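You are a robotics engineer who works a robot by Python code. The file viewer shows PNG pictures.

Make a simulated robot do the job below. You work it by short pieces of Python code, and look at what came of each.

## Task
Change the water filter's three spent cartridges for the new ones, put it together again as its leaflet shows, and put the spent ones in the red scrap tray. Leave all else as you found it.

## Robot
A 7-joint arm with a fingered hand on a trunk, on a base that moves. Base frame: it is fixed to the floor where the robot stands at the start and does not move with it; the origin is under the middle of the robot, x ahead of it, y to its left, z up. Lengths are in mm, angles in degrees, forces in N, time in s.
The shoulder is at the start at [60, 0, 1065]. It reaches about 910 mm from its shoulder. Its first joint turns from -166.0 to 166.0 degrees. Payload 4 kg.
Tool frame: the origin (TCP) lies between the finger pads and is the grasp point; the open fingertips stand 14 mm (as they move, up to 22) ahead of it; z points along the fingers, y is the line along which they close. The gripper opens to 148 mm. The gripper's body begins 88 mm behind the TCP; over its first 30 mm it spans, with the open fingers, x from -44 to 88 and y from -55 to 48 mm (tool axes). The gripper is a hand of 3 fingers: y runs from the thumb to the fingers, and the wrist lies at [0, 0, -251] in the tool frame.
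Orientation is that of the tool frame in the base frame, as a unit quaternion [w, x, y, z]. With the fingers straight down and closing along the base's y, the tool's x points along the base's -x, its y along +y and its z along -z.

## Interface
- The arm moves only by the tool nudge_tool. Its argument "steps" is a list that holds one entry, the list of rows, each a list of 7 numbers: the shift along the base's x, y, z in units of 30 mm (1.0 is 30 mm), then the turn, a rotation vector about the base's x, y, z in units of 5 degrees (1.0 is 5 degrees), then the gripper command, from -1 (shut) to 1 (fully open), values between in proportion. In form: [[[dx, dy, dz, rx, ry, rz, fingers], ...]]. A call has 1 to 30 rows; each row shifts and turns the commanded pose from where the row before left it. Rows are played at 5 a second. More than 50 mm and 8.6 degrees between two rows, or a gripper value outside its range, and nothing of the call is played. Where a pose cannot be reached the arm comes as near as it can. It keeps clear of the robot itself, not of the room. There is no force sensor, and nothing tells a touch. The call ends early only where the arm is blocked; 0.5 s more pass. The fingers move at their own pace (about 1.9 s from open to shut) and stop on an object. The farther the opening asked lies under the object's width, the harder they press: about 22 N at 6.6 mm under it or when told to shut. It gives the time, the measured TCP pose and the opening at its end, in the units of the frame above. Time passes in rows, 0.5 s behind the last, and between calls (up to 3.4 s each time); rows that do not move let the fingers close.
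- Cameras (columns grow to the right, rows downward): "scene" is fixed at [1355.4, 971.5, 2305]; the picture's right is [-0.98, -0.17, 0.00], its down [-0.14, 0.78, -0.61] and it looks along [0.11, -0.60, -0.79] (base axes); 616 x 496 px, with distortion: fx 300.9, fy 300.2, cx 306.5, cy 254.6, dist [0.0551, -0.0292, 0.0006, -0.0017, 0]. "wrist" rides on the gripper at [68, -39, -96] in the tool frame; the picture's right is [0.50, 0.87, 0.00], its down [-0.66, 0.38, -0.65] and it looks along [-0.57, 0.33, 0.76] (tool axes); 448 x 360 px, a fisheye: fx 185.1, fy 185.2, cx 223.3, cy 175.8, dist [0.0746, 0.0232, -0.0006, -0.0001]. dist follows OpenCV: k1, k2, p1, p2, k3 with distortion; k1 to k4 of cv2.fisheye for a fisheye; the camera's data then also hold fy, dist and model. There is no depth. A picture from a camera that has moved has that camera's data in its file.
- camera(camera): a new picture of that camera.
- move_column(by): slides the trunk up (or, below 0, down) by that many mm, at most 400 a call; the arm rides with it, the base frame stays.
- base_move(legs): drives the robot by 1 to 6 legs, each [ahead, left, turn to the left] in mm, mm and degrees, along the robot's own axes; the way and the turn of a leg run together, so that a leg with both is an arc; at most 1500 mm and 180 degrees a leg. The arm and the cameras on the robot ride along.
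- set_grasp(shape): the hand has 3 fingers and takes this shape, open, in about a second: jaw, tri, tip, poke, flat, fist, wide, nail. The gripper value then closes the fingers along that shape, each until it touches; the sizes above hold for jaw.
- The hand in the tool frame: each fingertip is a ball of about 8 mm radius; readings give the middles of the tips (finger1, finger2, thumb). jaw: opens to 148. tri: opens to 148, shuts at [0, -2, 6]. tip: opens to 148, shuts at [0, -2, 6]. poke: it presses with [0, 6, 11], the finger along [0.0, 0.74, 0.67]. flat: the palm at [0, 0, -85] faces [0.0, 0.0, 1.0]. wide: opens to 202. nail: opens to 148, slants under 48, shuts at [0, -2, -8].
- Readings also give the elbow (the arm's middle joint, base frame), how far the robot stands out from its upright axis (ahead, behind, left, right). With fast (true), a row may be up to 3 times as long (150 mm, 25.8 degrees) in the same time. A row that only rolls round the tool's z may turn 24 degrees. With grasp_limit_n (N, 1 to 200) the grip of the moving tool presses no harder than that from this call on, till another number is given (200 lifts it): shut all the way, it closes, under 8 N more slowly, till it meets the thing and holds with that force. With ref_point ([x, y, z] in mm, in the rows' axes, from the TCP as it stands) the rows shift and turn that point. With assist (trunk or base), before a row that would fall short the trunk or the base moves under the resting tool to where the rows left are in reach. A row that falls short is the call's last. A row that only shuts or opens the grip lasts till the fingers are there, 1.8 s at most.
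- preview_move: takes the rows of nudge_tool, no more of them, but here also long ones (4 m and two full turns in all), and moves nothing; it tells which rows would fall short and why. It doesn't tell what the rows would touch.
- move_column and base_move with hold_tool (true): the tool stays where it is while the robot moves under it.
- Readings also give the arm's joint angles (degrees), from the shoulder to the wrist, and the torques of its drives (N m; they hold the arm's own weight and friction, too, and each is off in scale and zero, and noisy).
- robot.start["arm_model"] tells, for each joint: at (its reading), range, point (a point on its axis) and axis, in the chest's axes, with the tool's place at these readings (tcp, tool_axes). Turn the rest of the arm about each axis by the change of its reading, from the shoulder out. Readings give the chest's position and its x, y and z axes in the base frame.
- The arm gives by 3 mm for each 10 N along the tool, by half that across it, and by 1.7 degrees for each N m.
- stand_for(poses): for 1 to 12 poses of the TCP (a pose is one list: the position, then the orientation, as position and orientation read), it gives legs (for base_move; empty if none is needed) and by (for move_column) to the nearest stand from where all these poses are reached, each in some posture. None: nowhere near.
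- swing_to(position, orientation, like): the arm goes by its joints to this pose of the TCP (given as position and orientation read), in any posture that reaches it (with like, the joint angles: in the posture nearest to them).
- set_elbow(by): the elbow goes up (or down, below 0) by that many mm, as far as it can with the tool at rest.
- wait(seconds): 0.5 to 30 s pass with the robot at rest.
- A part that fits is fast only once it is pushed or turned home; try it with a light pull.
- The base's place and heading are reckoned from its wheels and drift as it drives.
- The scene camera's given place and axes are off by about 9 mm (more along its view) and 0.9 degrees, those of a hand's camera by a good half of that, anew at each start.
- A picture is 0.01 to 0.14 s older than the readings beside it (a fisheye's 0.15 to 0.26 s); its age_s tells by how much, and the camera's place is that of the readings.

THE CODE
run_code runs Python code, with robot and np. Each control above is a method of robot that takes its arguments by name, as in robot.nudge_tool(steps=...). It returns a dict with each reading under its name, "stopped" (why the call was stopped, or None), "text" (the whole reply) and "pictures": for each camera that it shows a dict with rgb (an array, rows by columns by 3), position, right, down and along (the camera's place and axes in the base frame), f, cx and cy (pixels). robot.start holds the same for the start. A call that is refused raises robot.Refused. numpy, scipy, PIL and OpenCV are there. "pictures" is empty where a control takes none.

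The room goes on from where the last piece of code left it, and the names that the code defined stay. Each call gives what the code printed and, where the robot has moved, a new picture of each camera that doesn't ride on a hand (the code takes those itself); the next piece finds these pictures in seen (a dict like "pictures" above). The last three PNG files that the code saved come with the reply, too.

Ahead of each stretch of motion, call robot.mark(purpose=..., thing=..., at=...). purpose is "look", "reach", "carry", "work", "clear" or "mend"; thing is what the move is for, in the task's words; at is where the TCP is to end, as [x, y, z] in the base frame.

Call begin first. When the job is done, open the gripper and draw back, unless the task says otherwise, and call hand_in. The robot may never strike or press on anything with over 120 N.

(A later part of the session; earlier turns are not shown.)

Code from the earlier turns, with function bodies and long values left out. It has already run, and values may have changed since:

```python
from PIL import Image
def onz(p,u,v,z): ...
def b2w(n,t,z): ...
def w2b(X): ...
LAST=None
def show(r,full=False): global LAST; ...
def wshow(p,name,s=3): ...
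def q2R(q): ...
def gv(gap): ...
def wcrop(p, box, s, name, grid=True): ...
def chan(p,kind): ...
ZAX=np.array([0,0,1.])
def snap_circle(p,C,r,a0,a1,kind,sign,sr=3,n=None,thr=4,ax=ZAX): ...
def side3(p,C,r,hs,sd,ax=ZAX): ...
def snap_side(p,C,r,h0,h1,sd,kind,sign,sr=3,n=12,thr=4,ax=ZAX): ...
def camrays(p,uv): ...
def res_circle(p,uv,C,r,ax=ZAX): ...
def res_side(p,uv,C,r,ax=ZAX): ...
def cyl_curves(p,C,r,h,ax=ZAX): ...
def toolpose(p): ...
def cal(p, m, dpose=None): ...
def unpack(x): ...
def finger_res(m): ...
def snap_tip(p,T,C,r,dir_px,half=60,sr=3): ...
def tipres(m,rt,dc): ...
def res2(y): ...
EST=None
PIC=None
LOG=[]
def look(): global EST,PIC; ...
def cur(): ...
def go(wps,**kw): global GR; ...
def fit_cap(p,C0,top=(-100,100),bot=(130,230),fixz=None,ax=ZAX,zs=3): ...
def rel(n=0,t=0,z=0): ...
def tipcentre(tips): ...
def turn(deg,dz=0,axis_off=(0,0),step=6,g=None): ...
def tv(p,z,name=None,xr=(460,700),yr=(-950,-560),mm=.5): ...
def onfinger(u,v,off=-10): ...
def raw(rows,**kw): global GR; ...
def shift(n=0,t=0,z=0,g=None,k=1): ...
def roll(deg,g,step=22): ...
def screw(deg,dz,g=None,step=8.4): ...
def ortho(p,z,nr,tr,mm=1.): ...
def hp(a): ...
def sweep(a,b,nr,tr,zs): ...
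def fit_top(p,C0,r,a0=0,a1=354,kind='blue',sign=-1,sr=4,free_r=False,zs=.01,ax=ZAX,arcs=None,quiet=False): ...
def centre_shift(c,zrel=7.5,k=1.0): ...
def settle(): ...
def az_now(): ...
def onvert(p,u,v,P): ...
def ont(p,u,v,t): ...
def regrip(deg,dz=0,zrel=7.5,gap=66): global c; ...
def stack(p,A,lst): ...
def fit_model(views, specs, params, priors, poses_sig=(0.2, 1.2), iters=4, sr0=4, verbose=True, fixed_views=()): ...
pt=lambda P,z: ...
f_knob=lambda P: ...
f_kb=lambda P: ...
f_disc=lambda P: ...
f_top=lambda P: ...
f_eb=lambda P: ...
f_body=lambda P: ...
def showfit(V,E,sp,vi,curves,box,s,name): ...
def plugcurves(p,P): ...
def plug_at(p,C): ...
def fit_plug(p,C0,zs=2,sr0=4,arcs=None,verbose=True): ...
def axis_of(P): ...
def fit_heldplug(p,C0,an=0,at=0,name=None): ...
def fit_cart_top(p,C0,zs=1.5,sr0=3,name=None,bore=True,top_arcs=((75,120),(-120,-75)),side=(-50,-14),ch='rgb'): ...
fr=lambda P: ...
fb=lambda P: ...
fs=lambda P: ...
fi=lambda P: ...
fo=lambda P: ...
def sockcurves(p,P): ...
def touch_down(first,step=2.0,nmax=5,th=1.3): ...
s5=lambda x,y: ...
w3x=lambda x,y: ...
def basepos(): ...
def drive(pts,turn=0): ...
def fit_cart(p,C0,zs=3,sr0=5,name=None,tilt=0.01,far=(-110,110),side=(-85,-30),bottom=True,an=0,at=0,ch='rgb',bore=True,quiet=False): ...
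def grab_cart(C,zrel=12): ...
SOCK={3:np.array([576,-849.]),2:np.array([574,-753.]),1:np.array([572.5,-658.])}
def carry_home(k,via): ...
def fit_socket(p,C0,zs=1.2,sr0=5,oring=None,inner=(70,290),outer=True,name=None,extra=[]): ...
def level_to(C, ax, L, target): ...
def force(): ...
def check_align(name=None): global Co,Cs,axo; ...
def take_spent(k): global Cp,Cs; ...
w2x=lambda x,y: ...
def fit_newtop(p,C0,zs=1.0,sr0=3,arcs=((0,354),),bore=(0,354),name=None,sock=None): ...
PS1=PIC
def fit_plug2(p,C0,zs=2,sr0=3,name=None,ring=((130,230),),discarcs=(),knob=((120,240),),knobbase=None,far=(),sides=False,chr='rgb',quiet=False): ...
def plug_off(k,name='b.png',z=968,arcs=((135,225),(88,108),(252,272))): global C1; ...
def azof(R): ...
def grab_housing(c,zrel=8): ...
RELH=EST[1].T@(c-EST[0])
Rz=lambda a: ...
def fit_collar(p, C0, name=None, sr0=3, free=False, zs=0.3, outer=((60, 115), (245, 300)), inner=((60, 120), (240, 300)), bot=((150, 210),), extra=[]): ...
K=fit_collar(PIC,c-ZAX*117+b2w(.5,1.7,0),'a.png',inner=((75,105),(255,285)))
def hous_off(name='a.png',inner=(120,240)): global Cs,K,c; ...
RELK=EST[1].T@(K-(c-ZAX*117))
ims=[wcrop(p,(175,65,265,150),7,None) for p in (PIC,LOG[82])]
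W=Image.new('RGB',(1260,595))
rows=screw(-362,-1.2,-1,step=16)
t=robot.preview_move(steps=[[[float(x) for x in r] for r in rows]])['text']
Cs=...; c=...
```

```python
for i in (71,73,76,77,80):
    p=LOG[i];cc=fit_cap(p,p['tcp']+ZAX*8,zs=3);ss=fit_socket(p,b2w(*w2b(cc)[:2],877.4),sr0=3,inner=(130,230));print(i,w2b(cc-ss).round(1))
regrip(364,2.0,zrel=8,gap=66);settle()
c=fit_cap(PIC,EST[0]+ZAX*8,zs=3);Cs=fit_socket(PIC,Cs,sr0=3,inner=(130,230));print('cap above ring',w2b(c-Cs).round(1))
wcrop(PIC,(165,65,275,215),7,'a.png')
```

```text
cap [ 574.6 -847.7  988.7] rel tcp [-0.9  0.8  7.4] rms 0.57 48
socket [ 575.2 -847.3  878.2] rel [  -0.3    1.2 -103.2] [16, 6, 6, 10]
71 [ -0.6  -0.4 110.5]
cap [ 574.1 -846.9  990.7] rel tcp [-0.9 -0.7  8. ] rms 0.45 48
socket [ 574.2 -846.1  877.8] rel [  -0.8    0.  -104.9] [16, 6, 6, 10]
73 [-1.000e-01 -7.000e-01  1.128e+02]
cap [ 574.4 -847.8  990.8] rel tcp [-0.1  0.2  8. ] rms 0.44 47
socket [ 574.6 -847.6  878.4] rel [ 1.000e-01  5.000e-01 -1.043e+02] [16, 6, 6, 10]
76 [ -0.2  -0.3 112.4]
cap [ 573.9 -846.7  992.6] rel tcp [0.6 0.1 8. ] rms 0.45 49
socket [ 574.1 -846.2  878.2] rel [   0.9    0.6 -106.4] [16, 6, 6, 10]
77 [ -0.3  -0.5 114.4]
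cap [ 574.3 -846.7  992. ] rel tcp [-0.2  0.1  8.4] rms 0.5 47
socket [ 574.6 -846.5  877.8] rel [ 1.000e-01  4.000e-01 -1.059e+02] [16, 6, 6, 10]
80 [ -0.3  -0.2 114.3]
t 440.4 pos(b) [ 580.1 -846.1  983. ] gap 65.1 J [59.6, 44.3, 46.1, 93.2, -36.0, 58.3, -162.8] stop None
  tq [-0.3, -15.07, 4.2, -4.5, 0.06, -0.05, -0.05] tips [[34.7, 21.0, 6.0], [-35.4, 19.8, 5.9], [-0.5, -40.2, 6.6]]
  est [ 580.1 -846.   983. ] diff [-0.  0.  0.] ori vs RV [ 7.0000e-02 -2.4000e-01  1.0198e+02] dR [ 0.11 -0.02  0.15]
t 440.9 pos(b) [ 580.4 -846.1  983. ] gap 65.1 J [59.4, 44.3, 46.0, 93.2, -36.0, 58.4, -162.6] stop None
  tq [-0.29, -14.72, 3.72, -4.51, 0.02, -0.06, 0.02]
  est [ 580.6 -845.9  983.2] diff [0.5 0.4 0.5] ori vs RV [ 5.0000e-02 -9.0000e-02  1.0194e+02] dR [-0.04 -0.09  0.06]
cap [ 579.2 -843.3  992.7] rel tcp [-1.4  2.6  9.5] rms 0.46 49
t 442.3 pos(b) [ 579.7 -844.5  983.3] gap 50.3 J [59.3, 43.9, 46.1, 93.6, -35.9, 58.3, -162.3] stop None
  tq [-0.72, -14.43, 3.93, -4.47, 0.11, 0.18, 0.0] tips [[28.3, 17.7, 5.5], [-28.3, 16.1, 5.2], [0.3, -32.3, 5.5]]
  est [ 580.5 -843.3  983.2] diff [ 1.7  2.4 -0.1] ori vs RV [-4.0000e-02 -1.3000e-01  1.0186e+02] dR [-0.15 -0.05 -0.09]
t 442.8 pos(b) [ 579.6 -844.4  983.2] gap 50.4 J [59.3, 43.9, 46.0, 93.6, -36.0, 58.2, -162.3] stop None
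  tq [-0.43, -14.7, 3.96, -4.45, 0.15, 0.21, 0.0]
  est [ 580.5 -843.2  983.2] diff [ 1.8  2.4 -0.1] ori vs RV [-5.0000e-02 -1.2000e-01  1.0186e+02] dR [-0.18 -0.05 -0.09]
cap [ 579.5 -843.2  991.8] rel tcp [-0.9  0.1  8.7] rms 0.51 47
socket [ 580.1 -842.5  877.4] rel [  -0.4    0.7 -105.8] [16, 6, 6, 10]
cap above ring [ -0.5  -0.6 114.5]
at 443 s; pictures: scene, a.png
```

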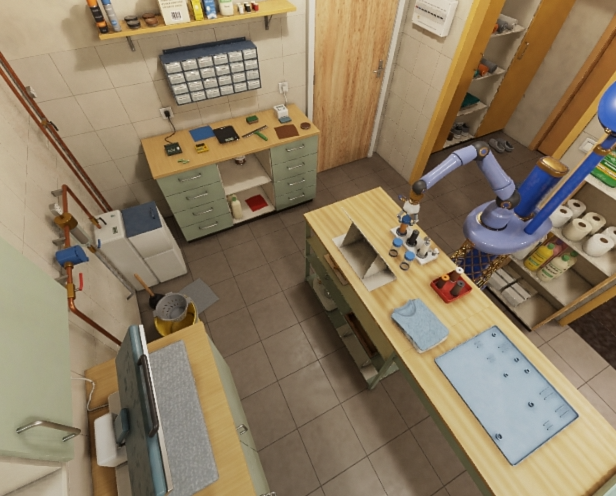

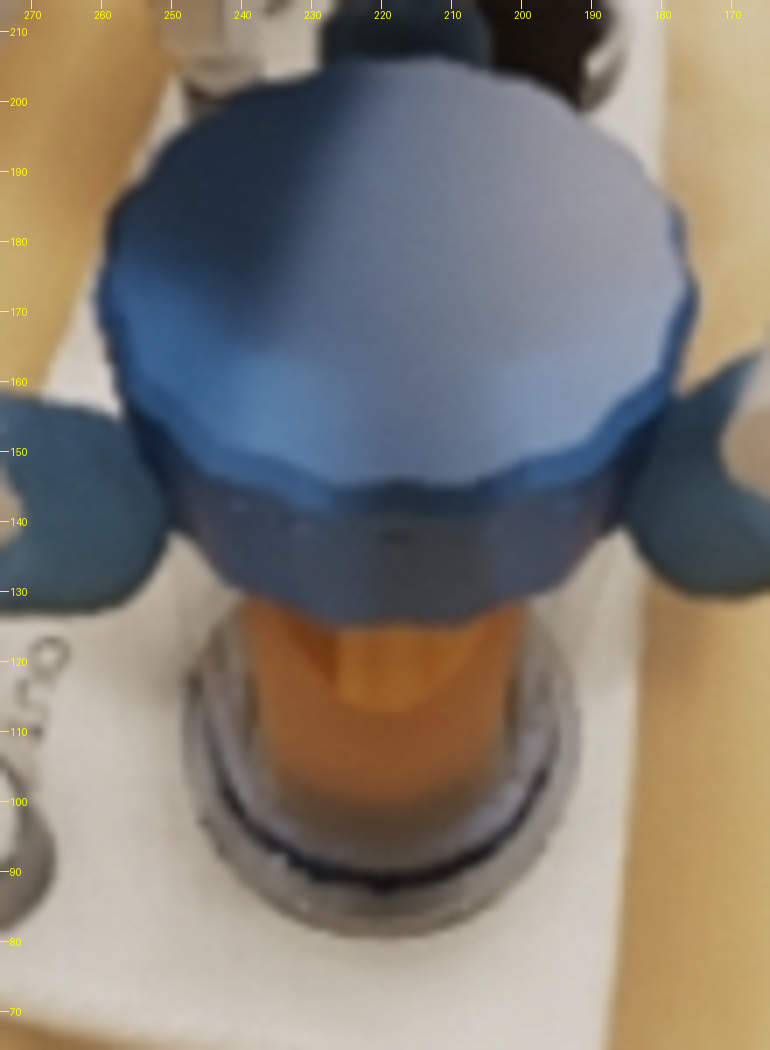

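```python
def height(name='a.png'):
    global c,Cs
    c=fit_cap(PIC,EST[0]+ZAX*8,zs=3);Cs=fit_socket(PIC,b2w(*w2b(c)[:2],877.4),sr0=3,inner=(130,230));h=w2b(c-Cs);print('cap above ring',h.round(1).tolist())
    if name: wcrop(PIC,(165,65,275,215),7,name)
    return h[2]
raw(screw(-364,-2.0,-1,step=16),fast=True);settle();h=height()
```

```text
t 447.8 pos(b) [ 580.4 -842.7  981.6] gap 49.4 J [1.3, 40.9, -37.8, 94.0, 29.2, 55.1, 154.4] stop None
  tq [-0.91, -14.01, -2.9, -3.4, 0.05, 0.82, 0.04] tips [[30.3, 17.2, 5.4], [-27.2, 15.7, 5.6], [-0.5, -31.6, 5.4]]
  est [ 580.6 -843.2  982. ] diff [ 0.4 -1.1  0.9] ori vs RV [-0.3  -0.1  97.62] dR [ 0.09  0.05 -0.08]
t 448.3 pos(b) [ 580.4 -842.7  981.6] gap 49.4 J [1.3, 40.9, -37.8, 93.9, 29.2, 55.1, 154.4] stop None
  tq [-0.61, -13.78, -2.65, -3.66, 0.01, 0.85, 0.01]
  est [ 580.6 -843.2  982. ] diff [ 0.3 -1.   0.8] ori vs RV [-3.100e-01 -8.000e-02  9.764e+01] dR [ 0.06  0.07 -0.06]
cap [ 579.4 -843.4  990.2] rel tcp [-1.2 -0.2  8.2] rms 0.5 47
socket [ 579.9 -843.2  878.3] rel [-7.000e-01  1.000e-01 -1.037e+02] [16, 6, 6, 10]
cap above ring [-0.5, -0.3, 111.8]
at 448 s; pictures: scene, a.png
```

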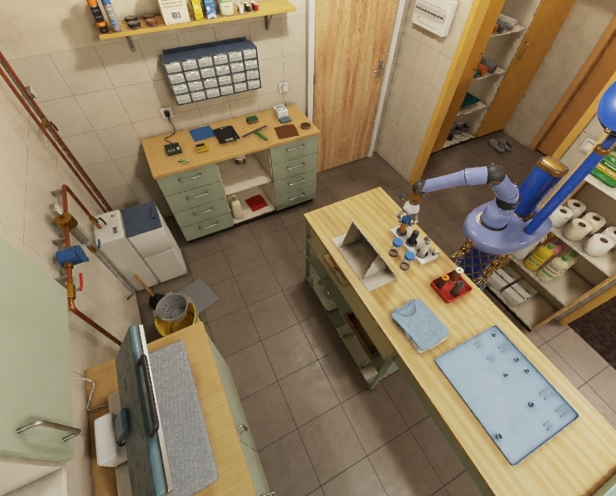

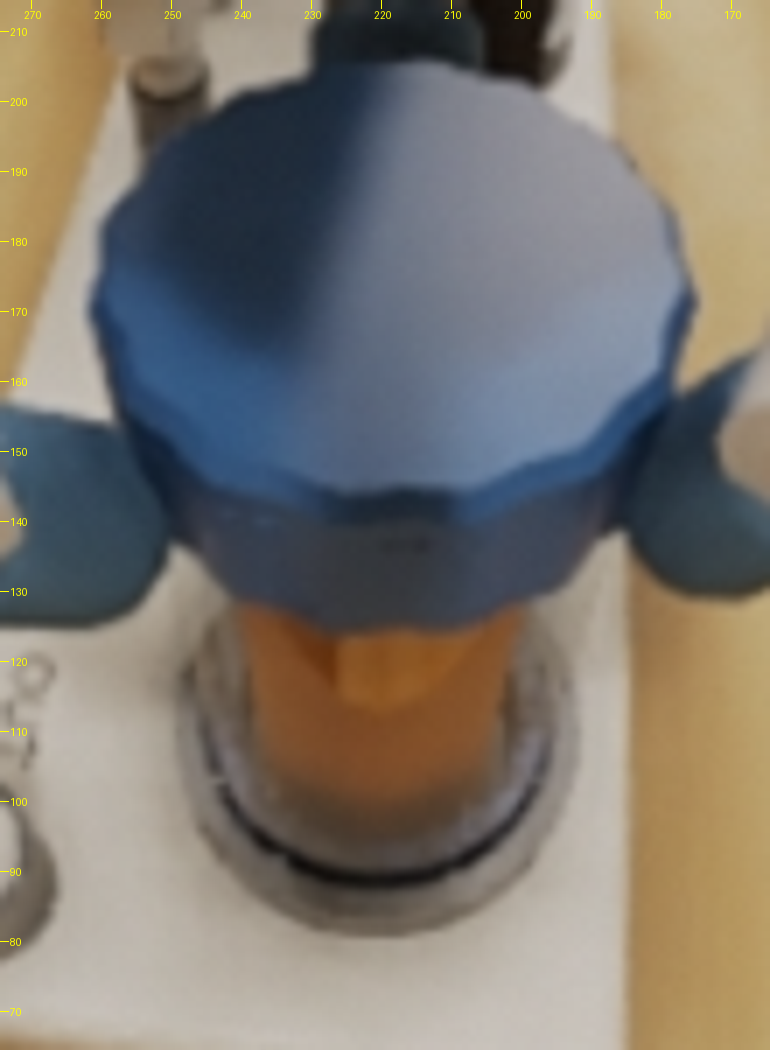

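```python
regrip(366,0,zrel=8,gap=66)
raw(screw(-300,-1.8,-1,step=16),fast=True);print(LAST['joint torques'][6])
def tighten(step=8,nmax=12,th=.35):
    for k in range(nmax):
        r=robot.nudge_tool(steps=[[[float(x) for x in q] for q in screw(-step,-step/360*2,-1,step=8.5)]]);show(r)
        a=azof(q2R(r['orientation']));print('   az',round(a,1),'tq7',r['joint torques'][6],r['fingertips'])
        if r['stopped'] or abs(r['joint torques'][6])>th: break
    look()
```

```text
t 453.2 pos(b) [ 580.  -842.3  980.7] gap 66.1 J [59.7, 44.7, 46.9, 93.7, -37.1, 58.6, -163.7] stop None
  tq [-0.53, -14.17, 3.83, -4.41, -0.05, -0.09, 0.0] tips [[36.3, 20.2, 6.4], [-34.8, 21.3, 4.7], [0.0, -40.9, 6.0]]
  est [ 579.6 -842.   980.7] diff [-0.9  0.5  0. ] ori vs RV [  0.26   0.16 104.18] dR [-0.    0.02 -0.03]
t 453.7 pos(b) [ 580.1 -842.2  980.7] gap 66.1 J [59.7, 44.6, 46.8, 93.7, -37.0, 58.5, -163.5] stop None
  tq [-0.24, -14.65, 3.74, -4.57, 0.02, -0.04, 0.01]
  est [ 580.3 -842.5  981.4] diff [ 0.5 -0.7  1.3] ori vs RV [  0.13   0.24 103.93] dR [-0.04 -0.01  0.11]
cap [ 580.2 -843.2  990.8] rel tcp [-0.1 -0.6  9.4] rms 0.47 50
t 455.1 pos(b) [ 580.4 -842.2  981.3] gap 53.6 J [59.7, 44.6, 46.8, 93.7, -36.9, 58.6, -163.5] stop None
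  tq [-0.31, -14.64, 3.74, -4.96, -0.13, 0.0, -0.02] tips [[30.0, 17.9, 5.1], [-27.1, 15.8, 4.3], [-0.5, -33.1, 5.4]]
  est [ 580.6 -842.5  981.9] diff [ 0.3 -0.6  1.3] ori vs RV [  0.2    0.2  103.91] dR [-0.13 -0.03  0.06]
t 459.3 pos(b) [ 578.  -843.3  980.3] gap 52.6 J [11.2, 37.6, -23.4, 94.0, 17.8, 52.3, 96.5] stop None
  tq [-1.38, -15.32, -1.67, -6.79, 0.49, -0.96, 0.02] tips [[29.1, 17.8, 5.6], [-27.1, 15.8, 4.3], [-0.5, -33.1, 5.4]]
  est [ 577.9 -843.2  980.3] diff [-0.3  0.3  0.1] ori vs RV [ 3.2000e-01 -3.0000e-02  1.6349e+02] dR [-0.02 -0.06  0.02]
0.02
at 459 s; pictures: scene
```

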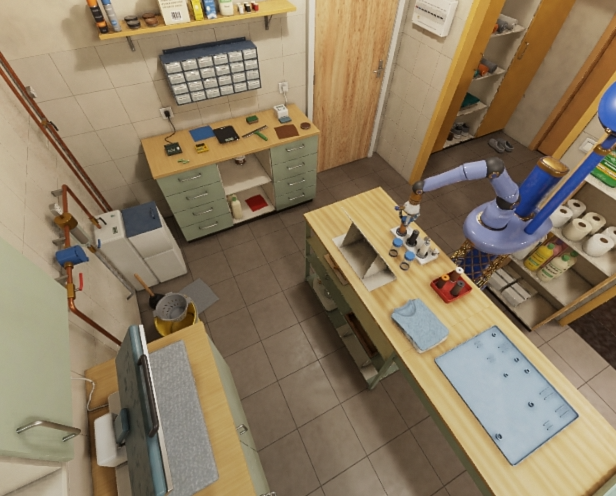

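```python
raw(screw(-24,-.3,-1,step=8));print(LAST['joint torques'][6])
if abs(LAST['joint torques'][6])<.15: tighten(8,7,.25)
wshow(PIC,'b.png',2)
```

```text
t 460.3 pos(b) [ 577.7 -843.7  979. ] gap 52.6 J [8.4, 38.5, -27.4, 93.8, 21.0, 53.2, 118.4] stop None
  tq [-0.56, -15.23, -2.9, -6.8, 0.28, -0.87, 0.0] tips [[29.5, 17.5, 5.3], [-27.1, 15.8, 4.3], [-0.5, -33.1, 5.4]]
  est [ 577.9 -843.2  979.6] diff [0.6 1.  1.3] ori vs RV [ 3.4000e-01 -4.0000e-02  1.3939e+02] dR [0.01 0.01 0.11]
0.0
t 460.9 pos(b) [ 577.8 -843.6  978.9] gap 52.6 J [7.3, 38.9, -29.2, 93.8, 22.5, 53.5, 125.0] stop None
   az 131.7 tq7 0.05 [[29.5, 17.5, 5.3], [-27.1, 15.8, 4.3], [-0.5, -33.1, 5.4]]
t 461.5 pos(b) [ 578.  -843.5  978.9] gap 52.6 J [5.9, 39.4, -31.1, 93.8, 24.0, 53.9, 132.0] stop None
   az 123.7 tq7 0.08 [[30.1, 17.3, 4.8], [-25.7, 16.0, 5.0], [-0.5, -33.1, 5.4]]
t 462.0 pos(b) [ 580.2 -842.7  980.3] gap 52.7 J [4.7, 39.9, -32.9, 93.7, 25.6, 54.4, 138.7] stop None
   az 115.8 tq7 0.16 [[30.1, 17.3, 4.8], [-25.7, 16.0, 5.0], [-0.5, -33.1, 5.4]]
t 462.6 pos(b) [ 578.7 -841.8  979.7] gap 52.5 J [3.4, 40.2, -34.8, 94.0, 27.1, 54.5, 145.5] stop None
   az 107.9 tq7 0.3 [[30.1, 15.8, 5.4], [-24.9, 16.7, 4.6], [-0.5, -33.1, 5.4]]
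  est [ 580.  -841.8  979.7] diff [2.6 0.2 0.1] ori vs RV [  0.21  -0.2  107.91] dR [ 0.06 -0.08 -0.  ]
at 463 s; pictures: scene, b.png
```

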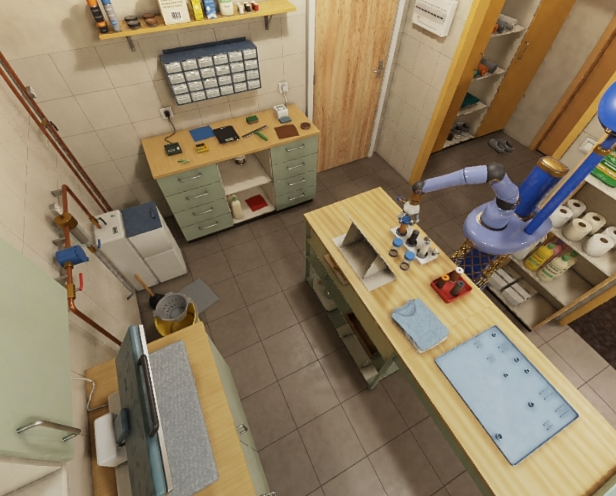

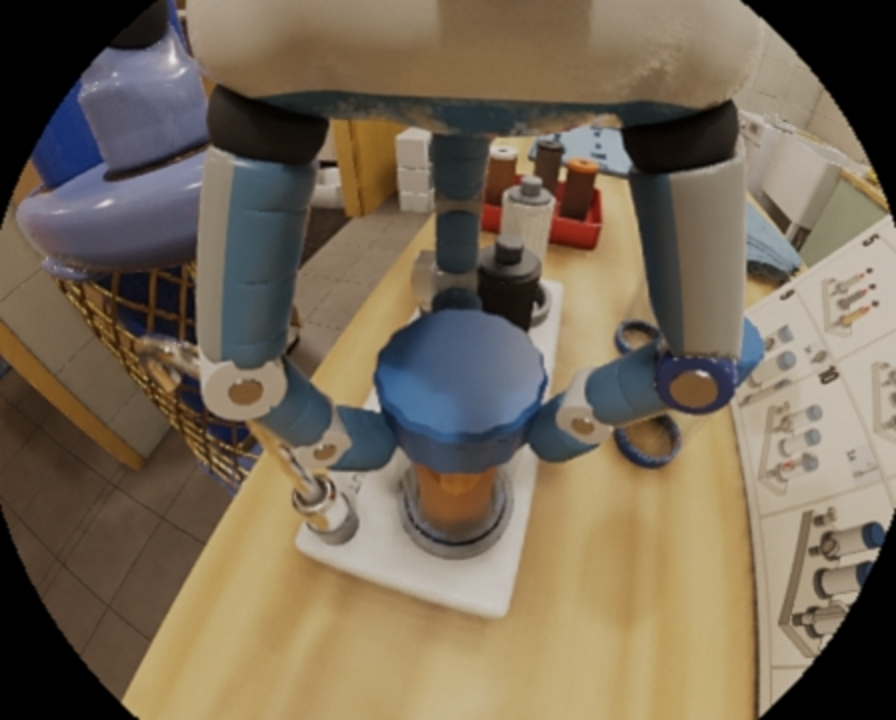

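```python
pics=[PIC]
for k in range(3):
    tighten(4,1,.25);pics.append(PIC)
    if abs(LAST['joint torques'][6])>.6: break
W=Image.new('RGB',(400*2,600*2))
for i,p in enumerate([pics[0],pics[-1]]):
    W.paste(tv(p,863.4,None,xr=(470,670),yr=(-920,-620)).rotate(90,expand=True).resize((600,400)).rotate(-90,expand=True),(400*i,0))
ims=[tv(p,863.4,None,xr=(470,670),yr=(-920,-620)) for p in (pics[0],pics[-1])]
W=Image.new('RGB',(600,800));W.paste(ims[0],(0,0));W.paste(ims[1],(0,400));W.save('a.png')
ims=[wcrop(p,(165,105,275,215),5,None) for p in pics]
W=Image.new('RGB',(1100,1100))
for i,im in enumerate(ims): W.paste(im,((i%2)*550,(i//2)*550))
W.save('b.png')
```

```text
t 463.2 pos(b) [ 579.2 -841.8  979.6] gap 52.5 J [2.9, 40.7, -35.7, 93.8, 27.9, 54.9, 148.9] stop None
   az 104.0 tq7 0.31 [[31.5, 17.2, 5.4], [-24.9, 16.7, 4.6], [-0.5, -33.1, 5.4]]
  est [ 579.2 -841.7  979.5] diff [ 0.1  0.2 -0.3] ori vs RV [  0.21  -0.18 104.02] dR [ 0.04 -0.05 -0.04]
t 463.7 pos(b) [ 579.2 -841.8  979.5] gap 52.5 J [2.3, 40.9, -36.5, 93.9, 28.5, 55.0, 152.1] stop None
   az 100.3 tq7 0.37 [[31.5, 17.2, 5.4], [-24.9, 16.7, 4.6], [-0.5, -33.1, 5.4]]
  est [ 579.6 -841.6  979.3] diff [ 0.8  0.4 -0.3] ori vs RV [ 1.6000e-01 -9.0000e-02  1.0034e+02] dR [ 0.08  0.05 -0.01]
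t 464.3 pos(b) [ 579.5 -841.9  979.4] gap 52.5 J [1.6, 41.2, -37.5, 93.8, 29.3, 55.3, 155.7] stop None
   az 96.3 tq7 0.46 [[31.5, 17.2, 5.4], [-24.9, 16.7, 4.6], [-0.5, -33.1, 5.4]]
  est [ 580.2 -842.2  979.5] diff [ 1.3 -0.6  0.2] ori vs RV [ 1.50e-01 -9.00e-02  9.63e+01] dR [0.07 0.03 0.07]
at 464 s; pictures: scene, a.png, b.png
```

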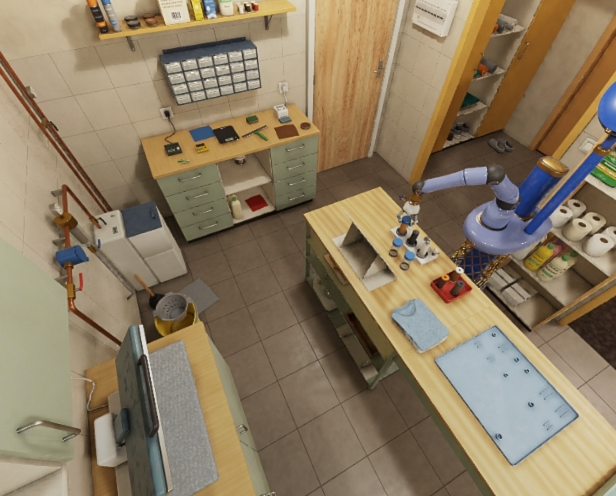

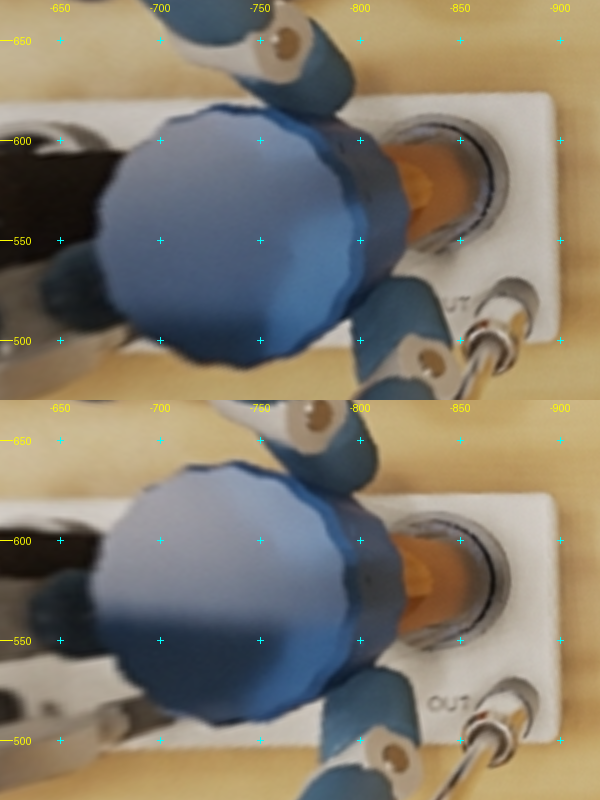

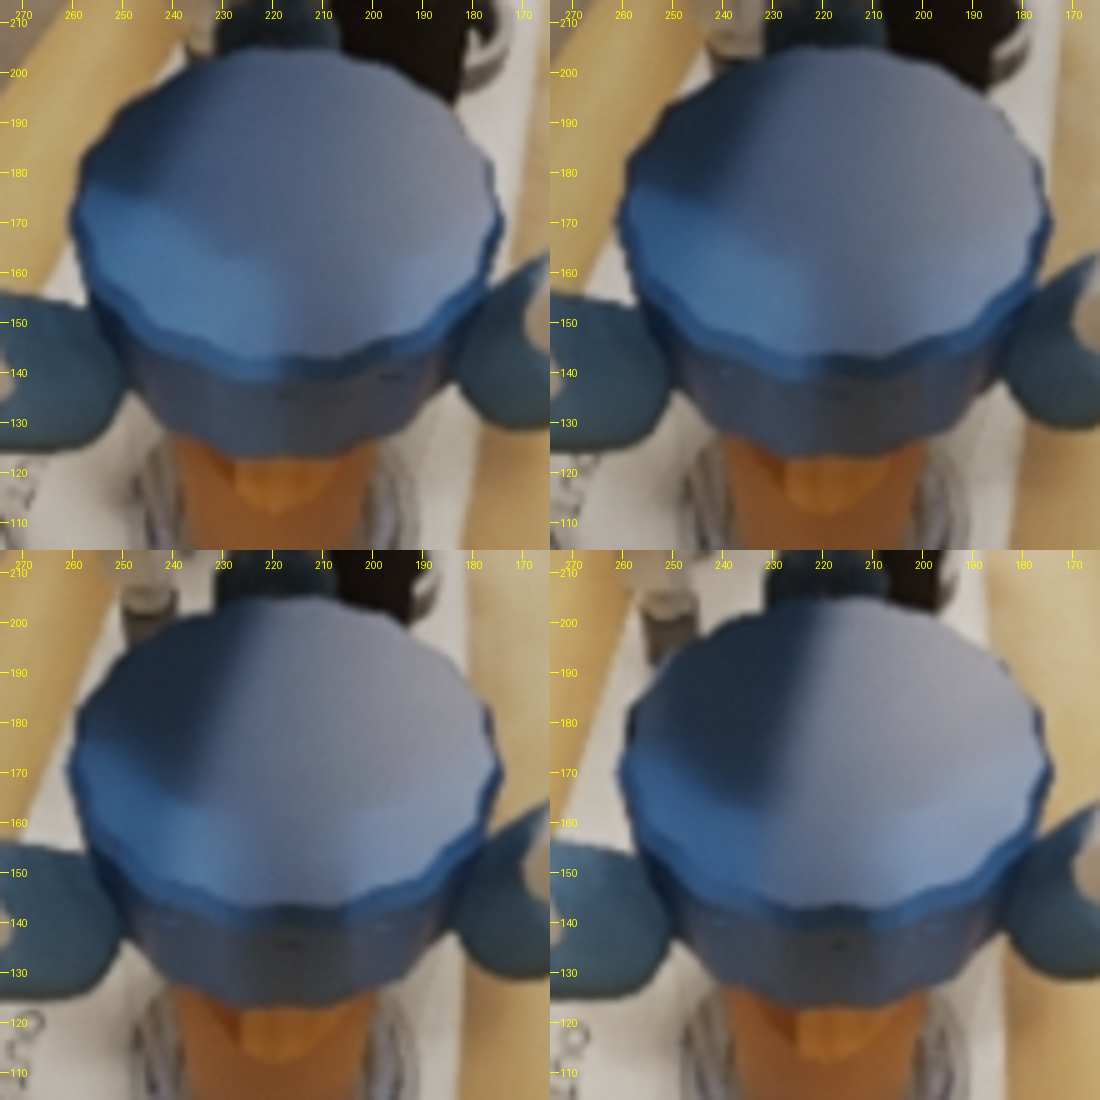

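```python
pics=[PIC]
for k in range(3):
    tighten(4,1,.25);pics.append(PIC)
    if abs(LAST['joint torques'][6])>.7: break
def cmp(pics,yr=(-920,-620)):
    ims=[tv(p,863.4,None,xr=(470,670),yr=yr) for p in (pics[0],pics[-1])]
    W=Image.new('RGB',(600,800));W.paste(ims[0],(0,0));W.paste(ims[1],(0,400));W.save('a.png')
    ims=[wcrop(p,(165,105,275,215),5,None) for p in pics[-4:]]
    W=Image.new('RGB',(1100,1100))
    for i,im in enumerate(ims): W.paste(im,((i%2)*550,(i//2)*550))
    W.save('b.png')
cmp(pics)
```

```text
t 464.9 pos(b) [ 579.8 -841.7  979.3] gap 52.7 J [1.0, 41.5, -38.3, 93.8, 29.9, 55.5, 159.0] stop None
   az 92.7 tq7 0.51 [[31.5, 17.2, 5.4], [-25.8, 16.3, 4.5], [-0.5, -33.1, 5.4]]
  est [ 580.3 -841.9  979.3] diff [ 0.9 -0.4  0. ] ori vs RV [1.100e-01 7.000e-02 9.262e+01] dR [-0.13 -0.05 -0.15]
t 465.5 pos(b) [ 579.9 -841.8  979.4] gap 52.7 J [0.5, 41.7, -39.2, 93.8, 30.6, 55.8, 162.2] stop None
   az 89.0 tq7 0.6 [[31.5, 17.2, 5.4], [-25.5, 15.4, 4.7], [-0.5, -33.1, 5.4]]
  est [ 579.8 -841.9  979.8] diff [-0.  -0.3  0.8] ori vs RV [1.200e-01 8.000e-02 8.888e+01] dR [ 0.1   0.03 -0.15]
t 466.2 pos(b) [ 581.  -842.   979.3] gap 52.5 J [-0.1, 42.0, -40.0, 93.9, 31.4, 55.9, 165.4] stop None
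   az 85.1 tq7 0.62 [[31.5, 17.2, 5.4], [-26.5, 14.2, 5.1], [-0.5, -33.1, 5.4]]
  est [ 581.8 -841.6  979.8] diff [1.8 0.7 1. ] ori vs RV [ 6.000e-02 -6.000e-02  8.509e+01] dR [-0.07 -0.05  0.05]
at 466 s; pictures: scene, a.png, b.png
```

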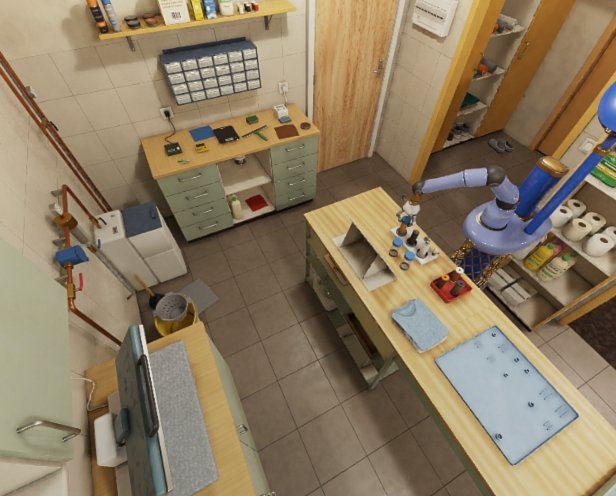

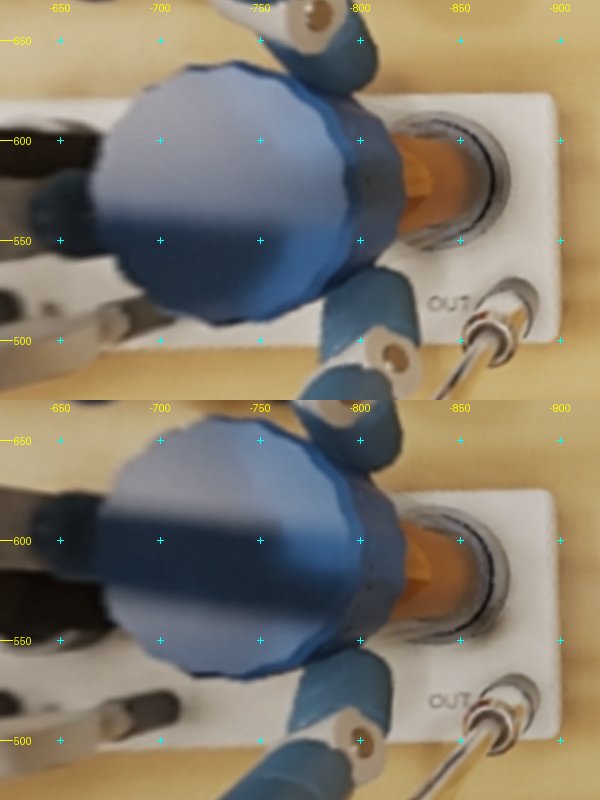

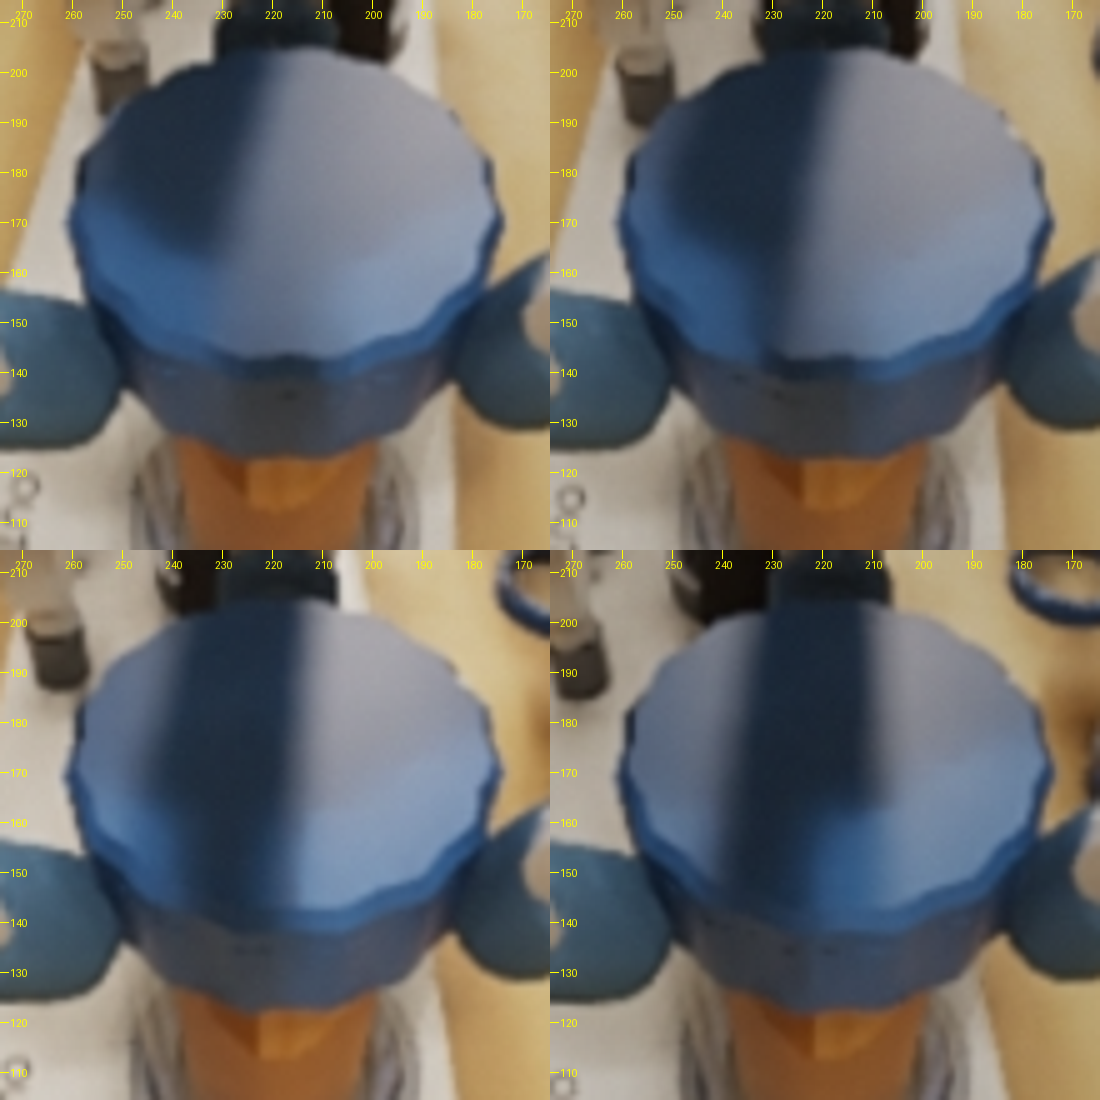

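```python
pics=[PIC]
for k in range(2):
    tighten(4,1,.25);pics.append(PIC)
    if abs(LAST['joint torques'][6])>.8: break
look();pics.append(PIC)
cmp(pics);h=height(None)
```

```text
t 466.8 pos(b) [ 581.3 -842.   979.3] gap 52.5 J [-0.6, 42.3, -40.9, 93.9, 32.2, 56.1, 168.8] stop None
   az 81.3 tq7 0.71 [[31.8, 16.9, 5.0], [-26.5, 14.2, 5.1], [-0.5, -33.1, 5.4]]
  est [ 581.5 -842.2  979.2] diff [ 0.4 -0.4 -0.2] ori vs RV [-5.000e-02 -7.000e-02  8.121e+01] dR [ 0.2   0.1  -0.09]
t 467.3 pos(b) [ 581.5 -842.   979.3] gap 52.5 J [-1.9, 43.0, -43.0, 93.8, 34.0, 56.9, 171.6] stop None
   az 77.2 tq7 0.77 [[31.8, 16.9, 5.0], [-26.5, 14.2, 5.1], [-0.5, -33.1, 5.4]]
  est [ 581.5 -841.5  979.7] diff [-0.   1.   0.9] ori vs RV [-5.000e-02 -1.100e-01  7.721e+01] dR [0.04 0.02 0.01]
  est [ 581.5 -841.5  979.7] diff [-0.   1.   0.9] ori vs RV [-5.000e-02 -1.100e-01  7.721e+01] dR [0.04 0.02 0.01]
cap [ 579.8 -843.2  988.6] rel tcp [-1.8 -1.7  8.9] rms 0.46 44
socket [ 580.5 -843.2  878.4] rel [  -1.    -1.6 -101.4] [16, 5, 6, 10]
cap above ring [-0.7, -0.1, 110.3]
at 467 s; pictures: scene, a.png, b.png
```

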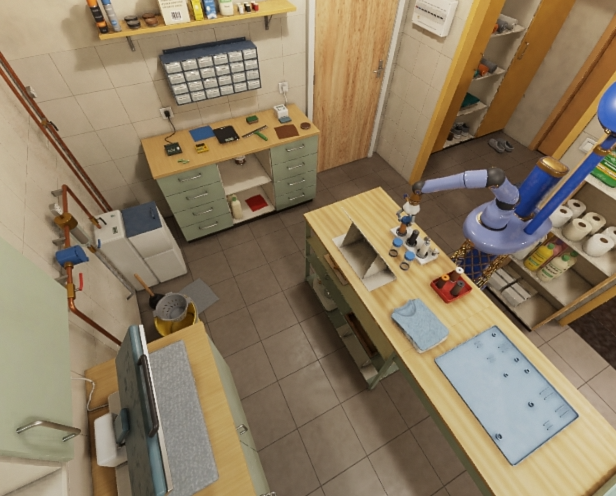

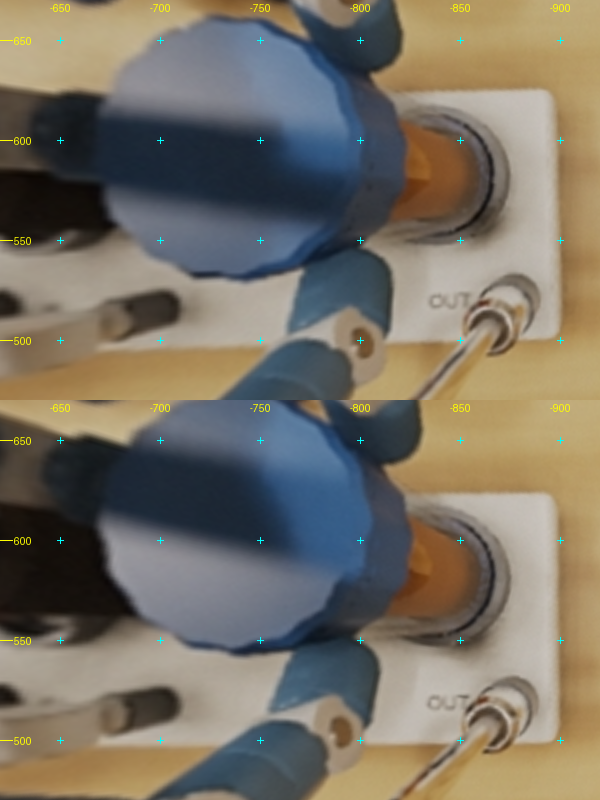

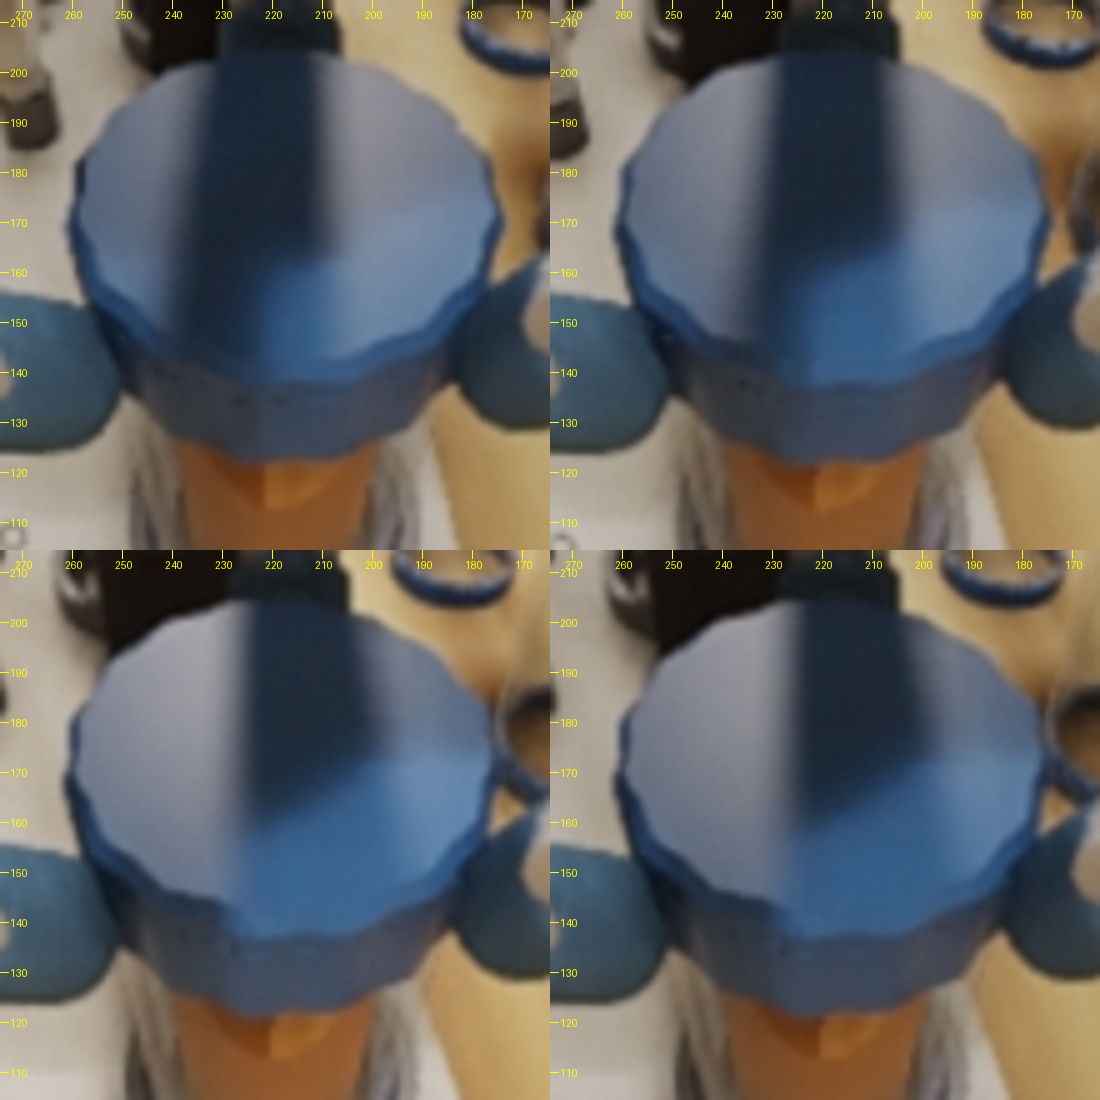

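```python
pt=PIC
robot.mark(purpose="clear",thing="third housing",at=list(map(float,rel(0,0,40))))
raw(shift(0,0,0,gv(65))+shift(0,0,0,gv(65)));look()
ims=[wcrop(p,(165,105,275,215),5,None) for p in (pt,PIC)];W=Image.new('RGB',(1100,550));W.paste(ims[0],(0,0));W.paste(ims[1],(550,0));W.save('a.png')
c2=fit_cap(PS1,onz(PS1,*w3x(872,427),955.5),zs=.5);c1=fit_cap(PS1,onz(PS1,*w3x(643,425),955.5),zs=.5,top=(0,100),bot=(150,190))
b=w2b(c2)
robot.mark(purpose="reach",thing="second housing",at=list(map(float,c2-ZAX*8)))
wps=[(rel(0,0,38),Rz(-270),gv(65),13,13),(b2w(615,-815,1026),Rz(-185),gv(68),20,19),(b2w(665,-778,1022),Rz(-90),gv(68),20,19),(b2w(b[0]-4,b[1]-3,1003),Rz(-12),gv(68),20,19),(b2w(b[0],b[1],995),Rz(0),gv(68),20,12)]
go(wps,fast=True);settle()
c=fit_cap(PIC,c2,zs=1);wshow(PIC,'b.png',2)
```

```text
t 468.6 pos(b) [ 579.9 -843.9  979.9] gap 67.0 J [-2.0, 43.1, -43.4, 93.9, 34.2, 57.0, 172.7] stop None
  tq [-0.22, -14.14, -3.78, -4.79, -0.02, 0.01, -0.03] tips [[34.1, 20.0, 5.5], [-35.6, 20.5, 5.2], [-0.3, -40.5, 5.2]]
  est [ 579.8 -842.9  981.1] diff [-0.2  2.1  2.4] ori vs RV [ 3.000e-02 -2.600e-01  7.571e+01] dR [ 0.07  0.09 -0.06]
  est [ 579.8 -842.9  981.1] diff [-0.2  2.1  2.4] ori vs RV [ 3.000e-02 -2.600e-01  7.571e+01] dR [ 0.07  0.09 -0.06]
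cap [ 707.7 -744.1  955.3] rel tcp [131.4 -91.6 -51.8] rms 0.19 50
cap [ 703.7 -636.1  955.4] rel tcp [127.4  16.4 -51.7] rms 0.34 23
t 472.9 pos(b) [ 707.2 -742.6  994. ] gap 68.0 J [20.8, 50.1, 13.9, 65.4, -11.6, 66.1, -66.1] stop None
  tq [0.19, -18.1, 1.22, -5.74, -0.06, -0.03, -0.03] tips [[35.6, 19.9, 6.6], [-35.8, 20.4, 5.7], [-0.3, -40.5, 5.2]]
  est [ 707.7 -743.5  993.4] diff [ 0.9 -1.7 -1.3] ori vs RV [-0.05  0.38  0.4 ] dR [-0.08 -0.07 -0.12]
t 473.4 pos(b) [ 707.1 -743.1  994.1] gap 68.0 J [20.9, 50.0, 13.8, 65.5, -11.6, 66.0, -66.0] stop None
  tq [-0.29, -18.06, 0.99, -5.66, 0.01, 0.04, 0.0]
  est [ 707.8 -744.2  993.2] diff [ 1.4 -2.  -1.8] ori vs RV [0.01 0.24 0.16] dR [-0.03 -0.03  0.09]
cap [ 706.3 -744.1  955.9] rel tcp [ -1.5   0.1 -37.3] rms 0.32 49
at 473 s; pictures: scene, a.png, b.png
```

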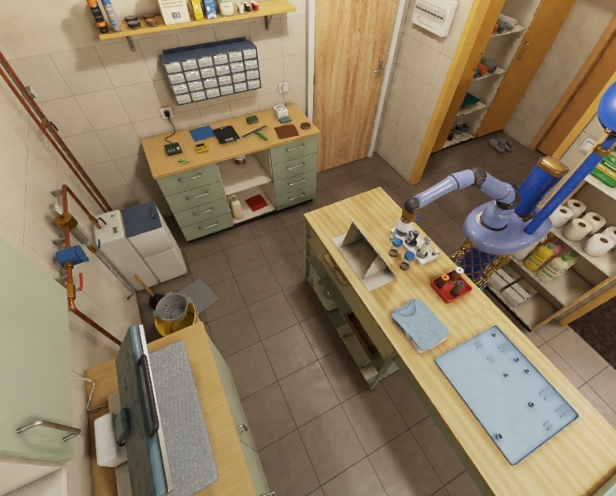

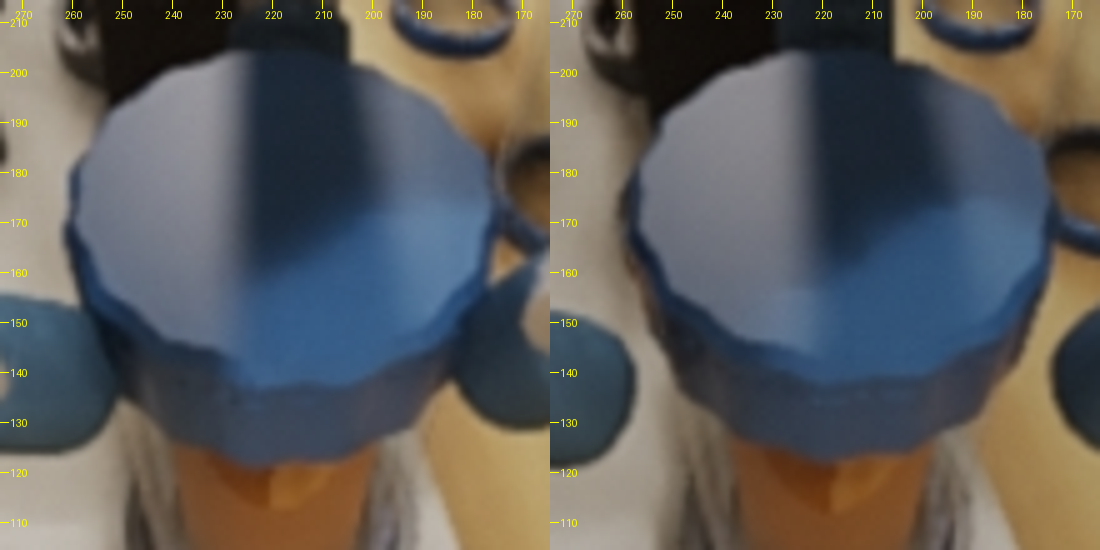

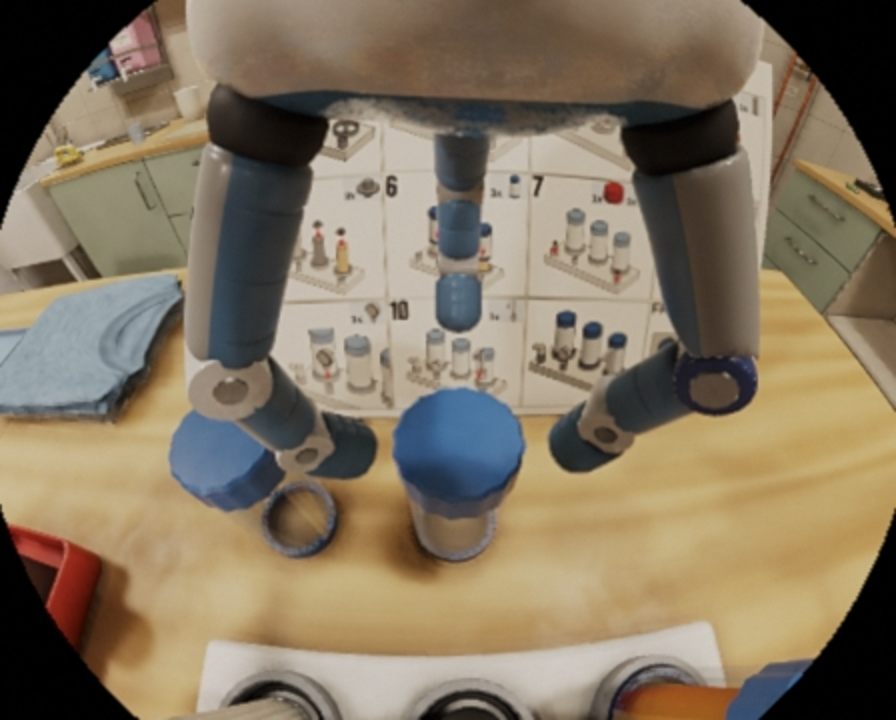

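```python
c=grab_housing(c);PG2=PIC
RELH=EST[1].T@(c-EST[0])
SOCK[2]=np.array([578.0,-748.3])
robot.mark(purpose="carry",thing="second housing over the black cartridge",at=list(map(float,b2w(*SOCK[2],986))))
tgt=b2w(*SOCK[2],1112)-Rz(102)@RELH
if abs(LAST['finger_gap']-52)<4:
    wps=[(rel(0,0,20),Rz(0),-1,10),(b2w(692,-745,1050),Rz(30),-1,25),(b2w(655,-746,1103),Rz(60),-1,20),(tgt+b2w(22,0,6),Rz(90),-1,20),(tgt,Rz(102),-1,12)]
    go(wps);settle()
    c=fit_cap(PIC,EST[0]+EST[1]@RELH,zs=1.5)
    K=fit_collar(PIC,c-ZAX*117,'a.png')
    Cs=fit_socket(PIC,b2w(*SOCK[2],877.4),sr0=4,inner=(90,270),name='c.png')
    print('offset',w2b(Cs-K).round(2),'tilt',w2b(c-K)[:2].round(1))
```

```text
t 474.6 pos(b) [ 703.9 -741.7  947. ] gap 68.0 J [20.7, 52.8, 13.2, 68.5, -12.2, 60.2, -65.3] stop None
  tq [-0.21, -18.58, 0.99, -5.44, -0.04, -0.03, -0.01] tips [[35.6, 19.9, 6.6], [-35.8, 20.4, 5.7], [-0.3, -40.5, 5.2]]
  est [ 704.4 -742.3  947.6] diff [ 0.9 -1.2  1.2] ori vs RV [-0.01  0.32  0.15] dR [0.12 0.   0.06]
t 475.1 pos(b) [ 704.  -741.7  947.1] gap 68.0 J [20.7, 52.8, 13.2, 68.6, -12.2, 60.2, -65.3] stop None
  tq [-0.22, -18.03, 1.15, -5.58, -0.01, 0.08, -0.04]
  est [ 704.4 -742.3  947.7] diff [ 0.9 -1.2  1.2] ori vs RV [0.04 0.27 0.14] dR [0.03 0.03 0.05]
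cap [ 705.9 -743.2  955.4] rel tcp [ 1.5 -0.9  7.7] rms 0.41 49
t 476.6 pos(b) [ 705.5 -743.3  947.4] gap 52.1 J [20.7, 53.1, 13.2, 68.2, -12.2, 60.3, -65.3] stop None
  tq [-0.19, -18.36, 1.16, -5.87, -0.03, 0.05, -0.06] tips [[28.0, 16.9, 6.7], [-28.4, 15.6, 5.5], [-0.1, -33.4, 4.8]]
  est [ 706.1 -743.7  947.4] diff [ 1.1 -0.8  0.1] ori vs RV [-0.04  0.27  0.16] dR [ 0.06 -0.08  0.1 ]
t 477.1 pos(b) [ 705.5 -743.3  947.5] gap 51.8 J [20.7, 53.1, 13.2, 68.2, -12.2, 60.3, -65.4] stop None
  tq [-0.24, -18.56, 1.17, -5.79, -0.02, 0.04, -0.04]
  est [ 706.1 -743.6  947.6] diff [ 1.2 -0.8  0.1] ori vs RV [0.01 0.24 0.16] dR [-0.03 -0.04  0.1 ]
cap [ 706.9 -744.   956. ] rel tcp [ 0.8 -0.4  8.5] rms 0.43 48
[[28.0, 16.9, 6.7], [-28.4, 15.6, 5.5], [-0.1, -33.4, 4.8]]
t 480.8 pos(b) [ 578.4 -751.2 1104. ] gap 52.0 J [47.3, 25.0, 39.0, 94.0, -16.7, 67.0, -165.0] stop None
  tq [-0.53, -11.63, 1.71, -6.23, -0.04, 0.07, 0.0] tips [[28.9, 16.0, 6.0], [-27.3, 15.2, 4.5], [-0.1, -33.4, 4.8]]
  est [ 577.7 -751.3 1103.3] diff [-1.3 -0.1 -1.3] ori vs RV [0.0000e+00 1.0000e-02 1.0197e+02] dR [-0.01  0.01 -0.06]
t 481.3 pos(b) [ 578.6 -751.4 1103.9] gap 52.0 J [47.2, 25.1, 38.9, 93.8, -16.7, 67.1, -164.8] stop None
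  tq [-0.28, -11.88, 2.02, -6.07, -0.03, 0.0, -0.01]
  est [ 578.  -751.4 1103.3] diff [-1.3 -0.1 -1.2] ori vs RV [ 1.0000e-01 -1.0000e-02  1.0178e+02] dR [-0.09  0.05  0.07]
cap [ 578.5 -751.3 1112.6] rel tcp [0.5 0.2 9.3] rms 0.52 48
collar [ 578.6 -749.1  995.4] rel [   0.6    2.4 -107.8] {'ro': np.float64(26.7), 'ri': np.float64(21.7), 'h': np.float64(6.99)} [9, 9, 10, 10, 10]
socket [ 577.6 -747.3  877.5] rel [  -0.4    4.2 -225.7] [30, 6, 5, 10]
offset [  -1.02    1.8  -117.9 ] tilt [-0.1 -2.2]
at 481 s; pictures: scene, a.png, c.png
```

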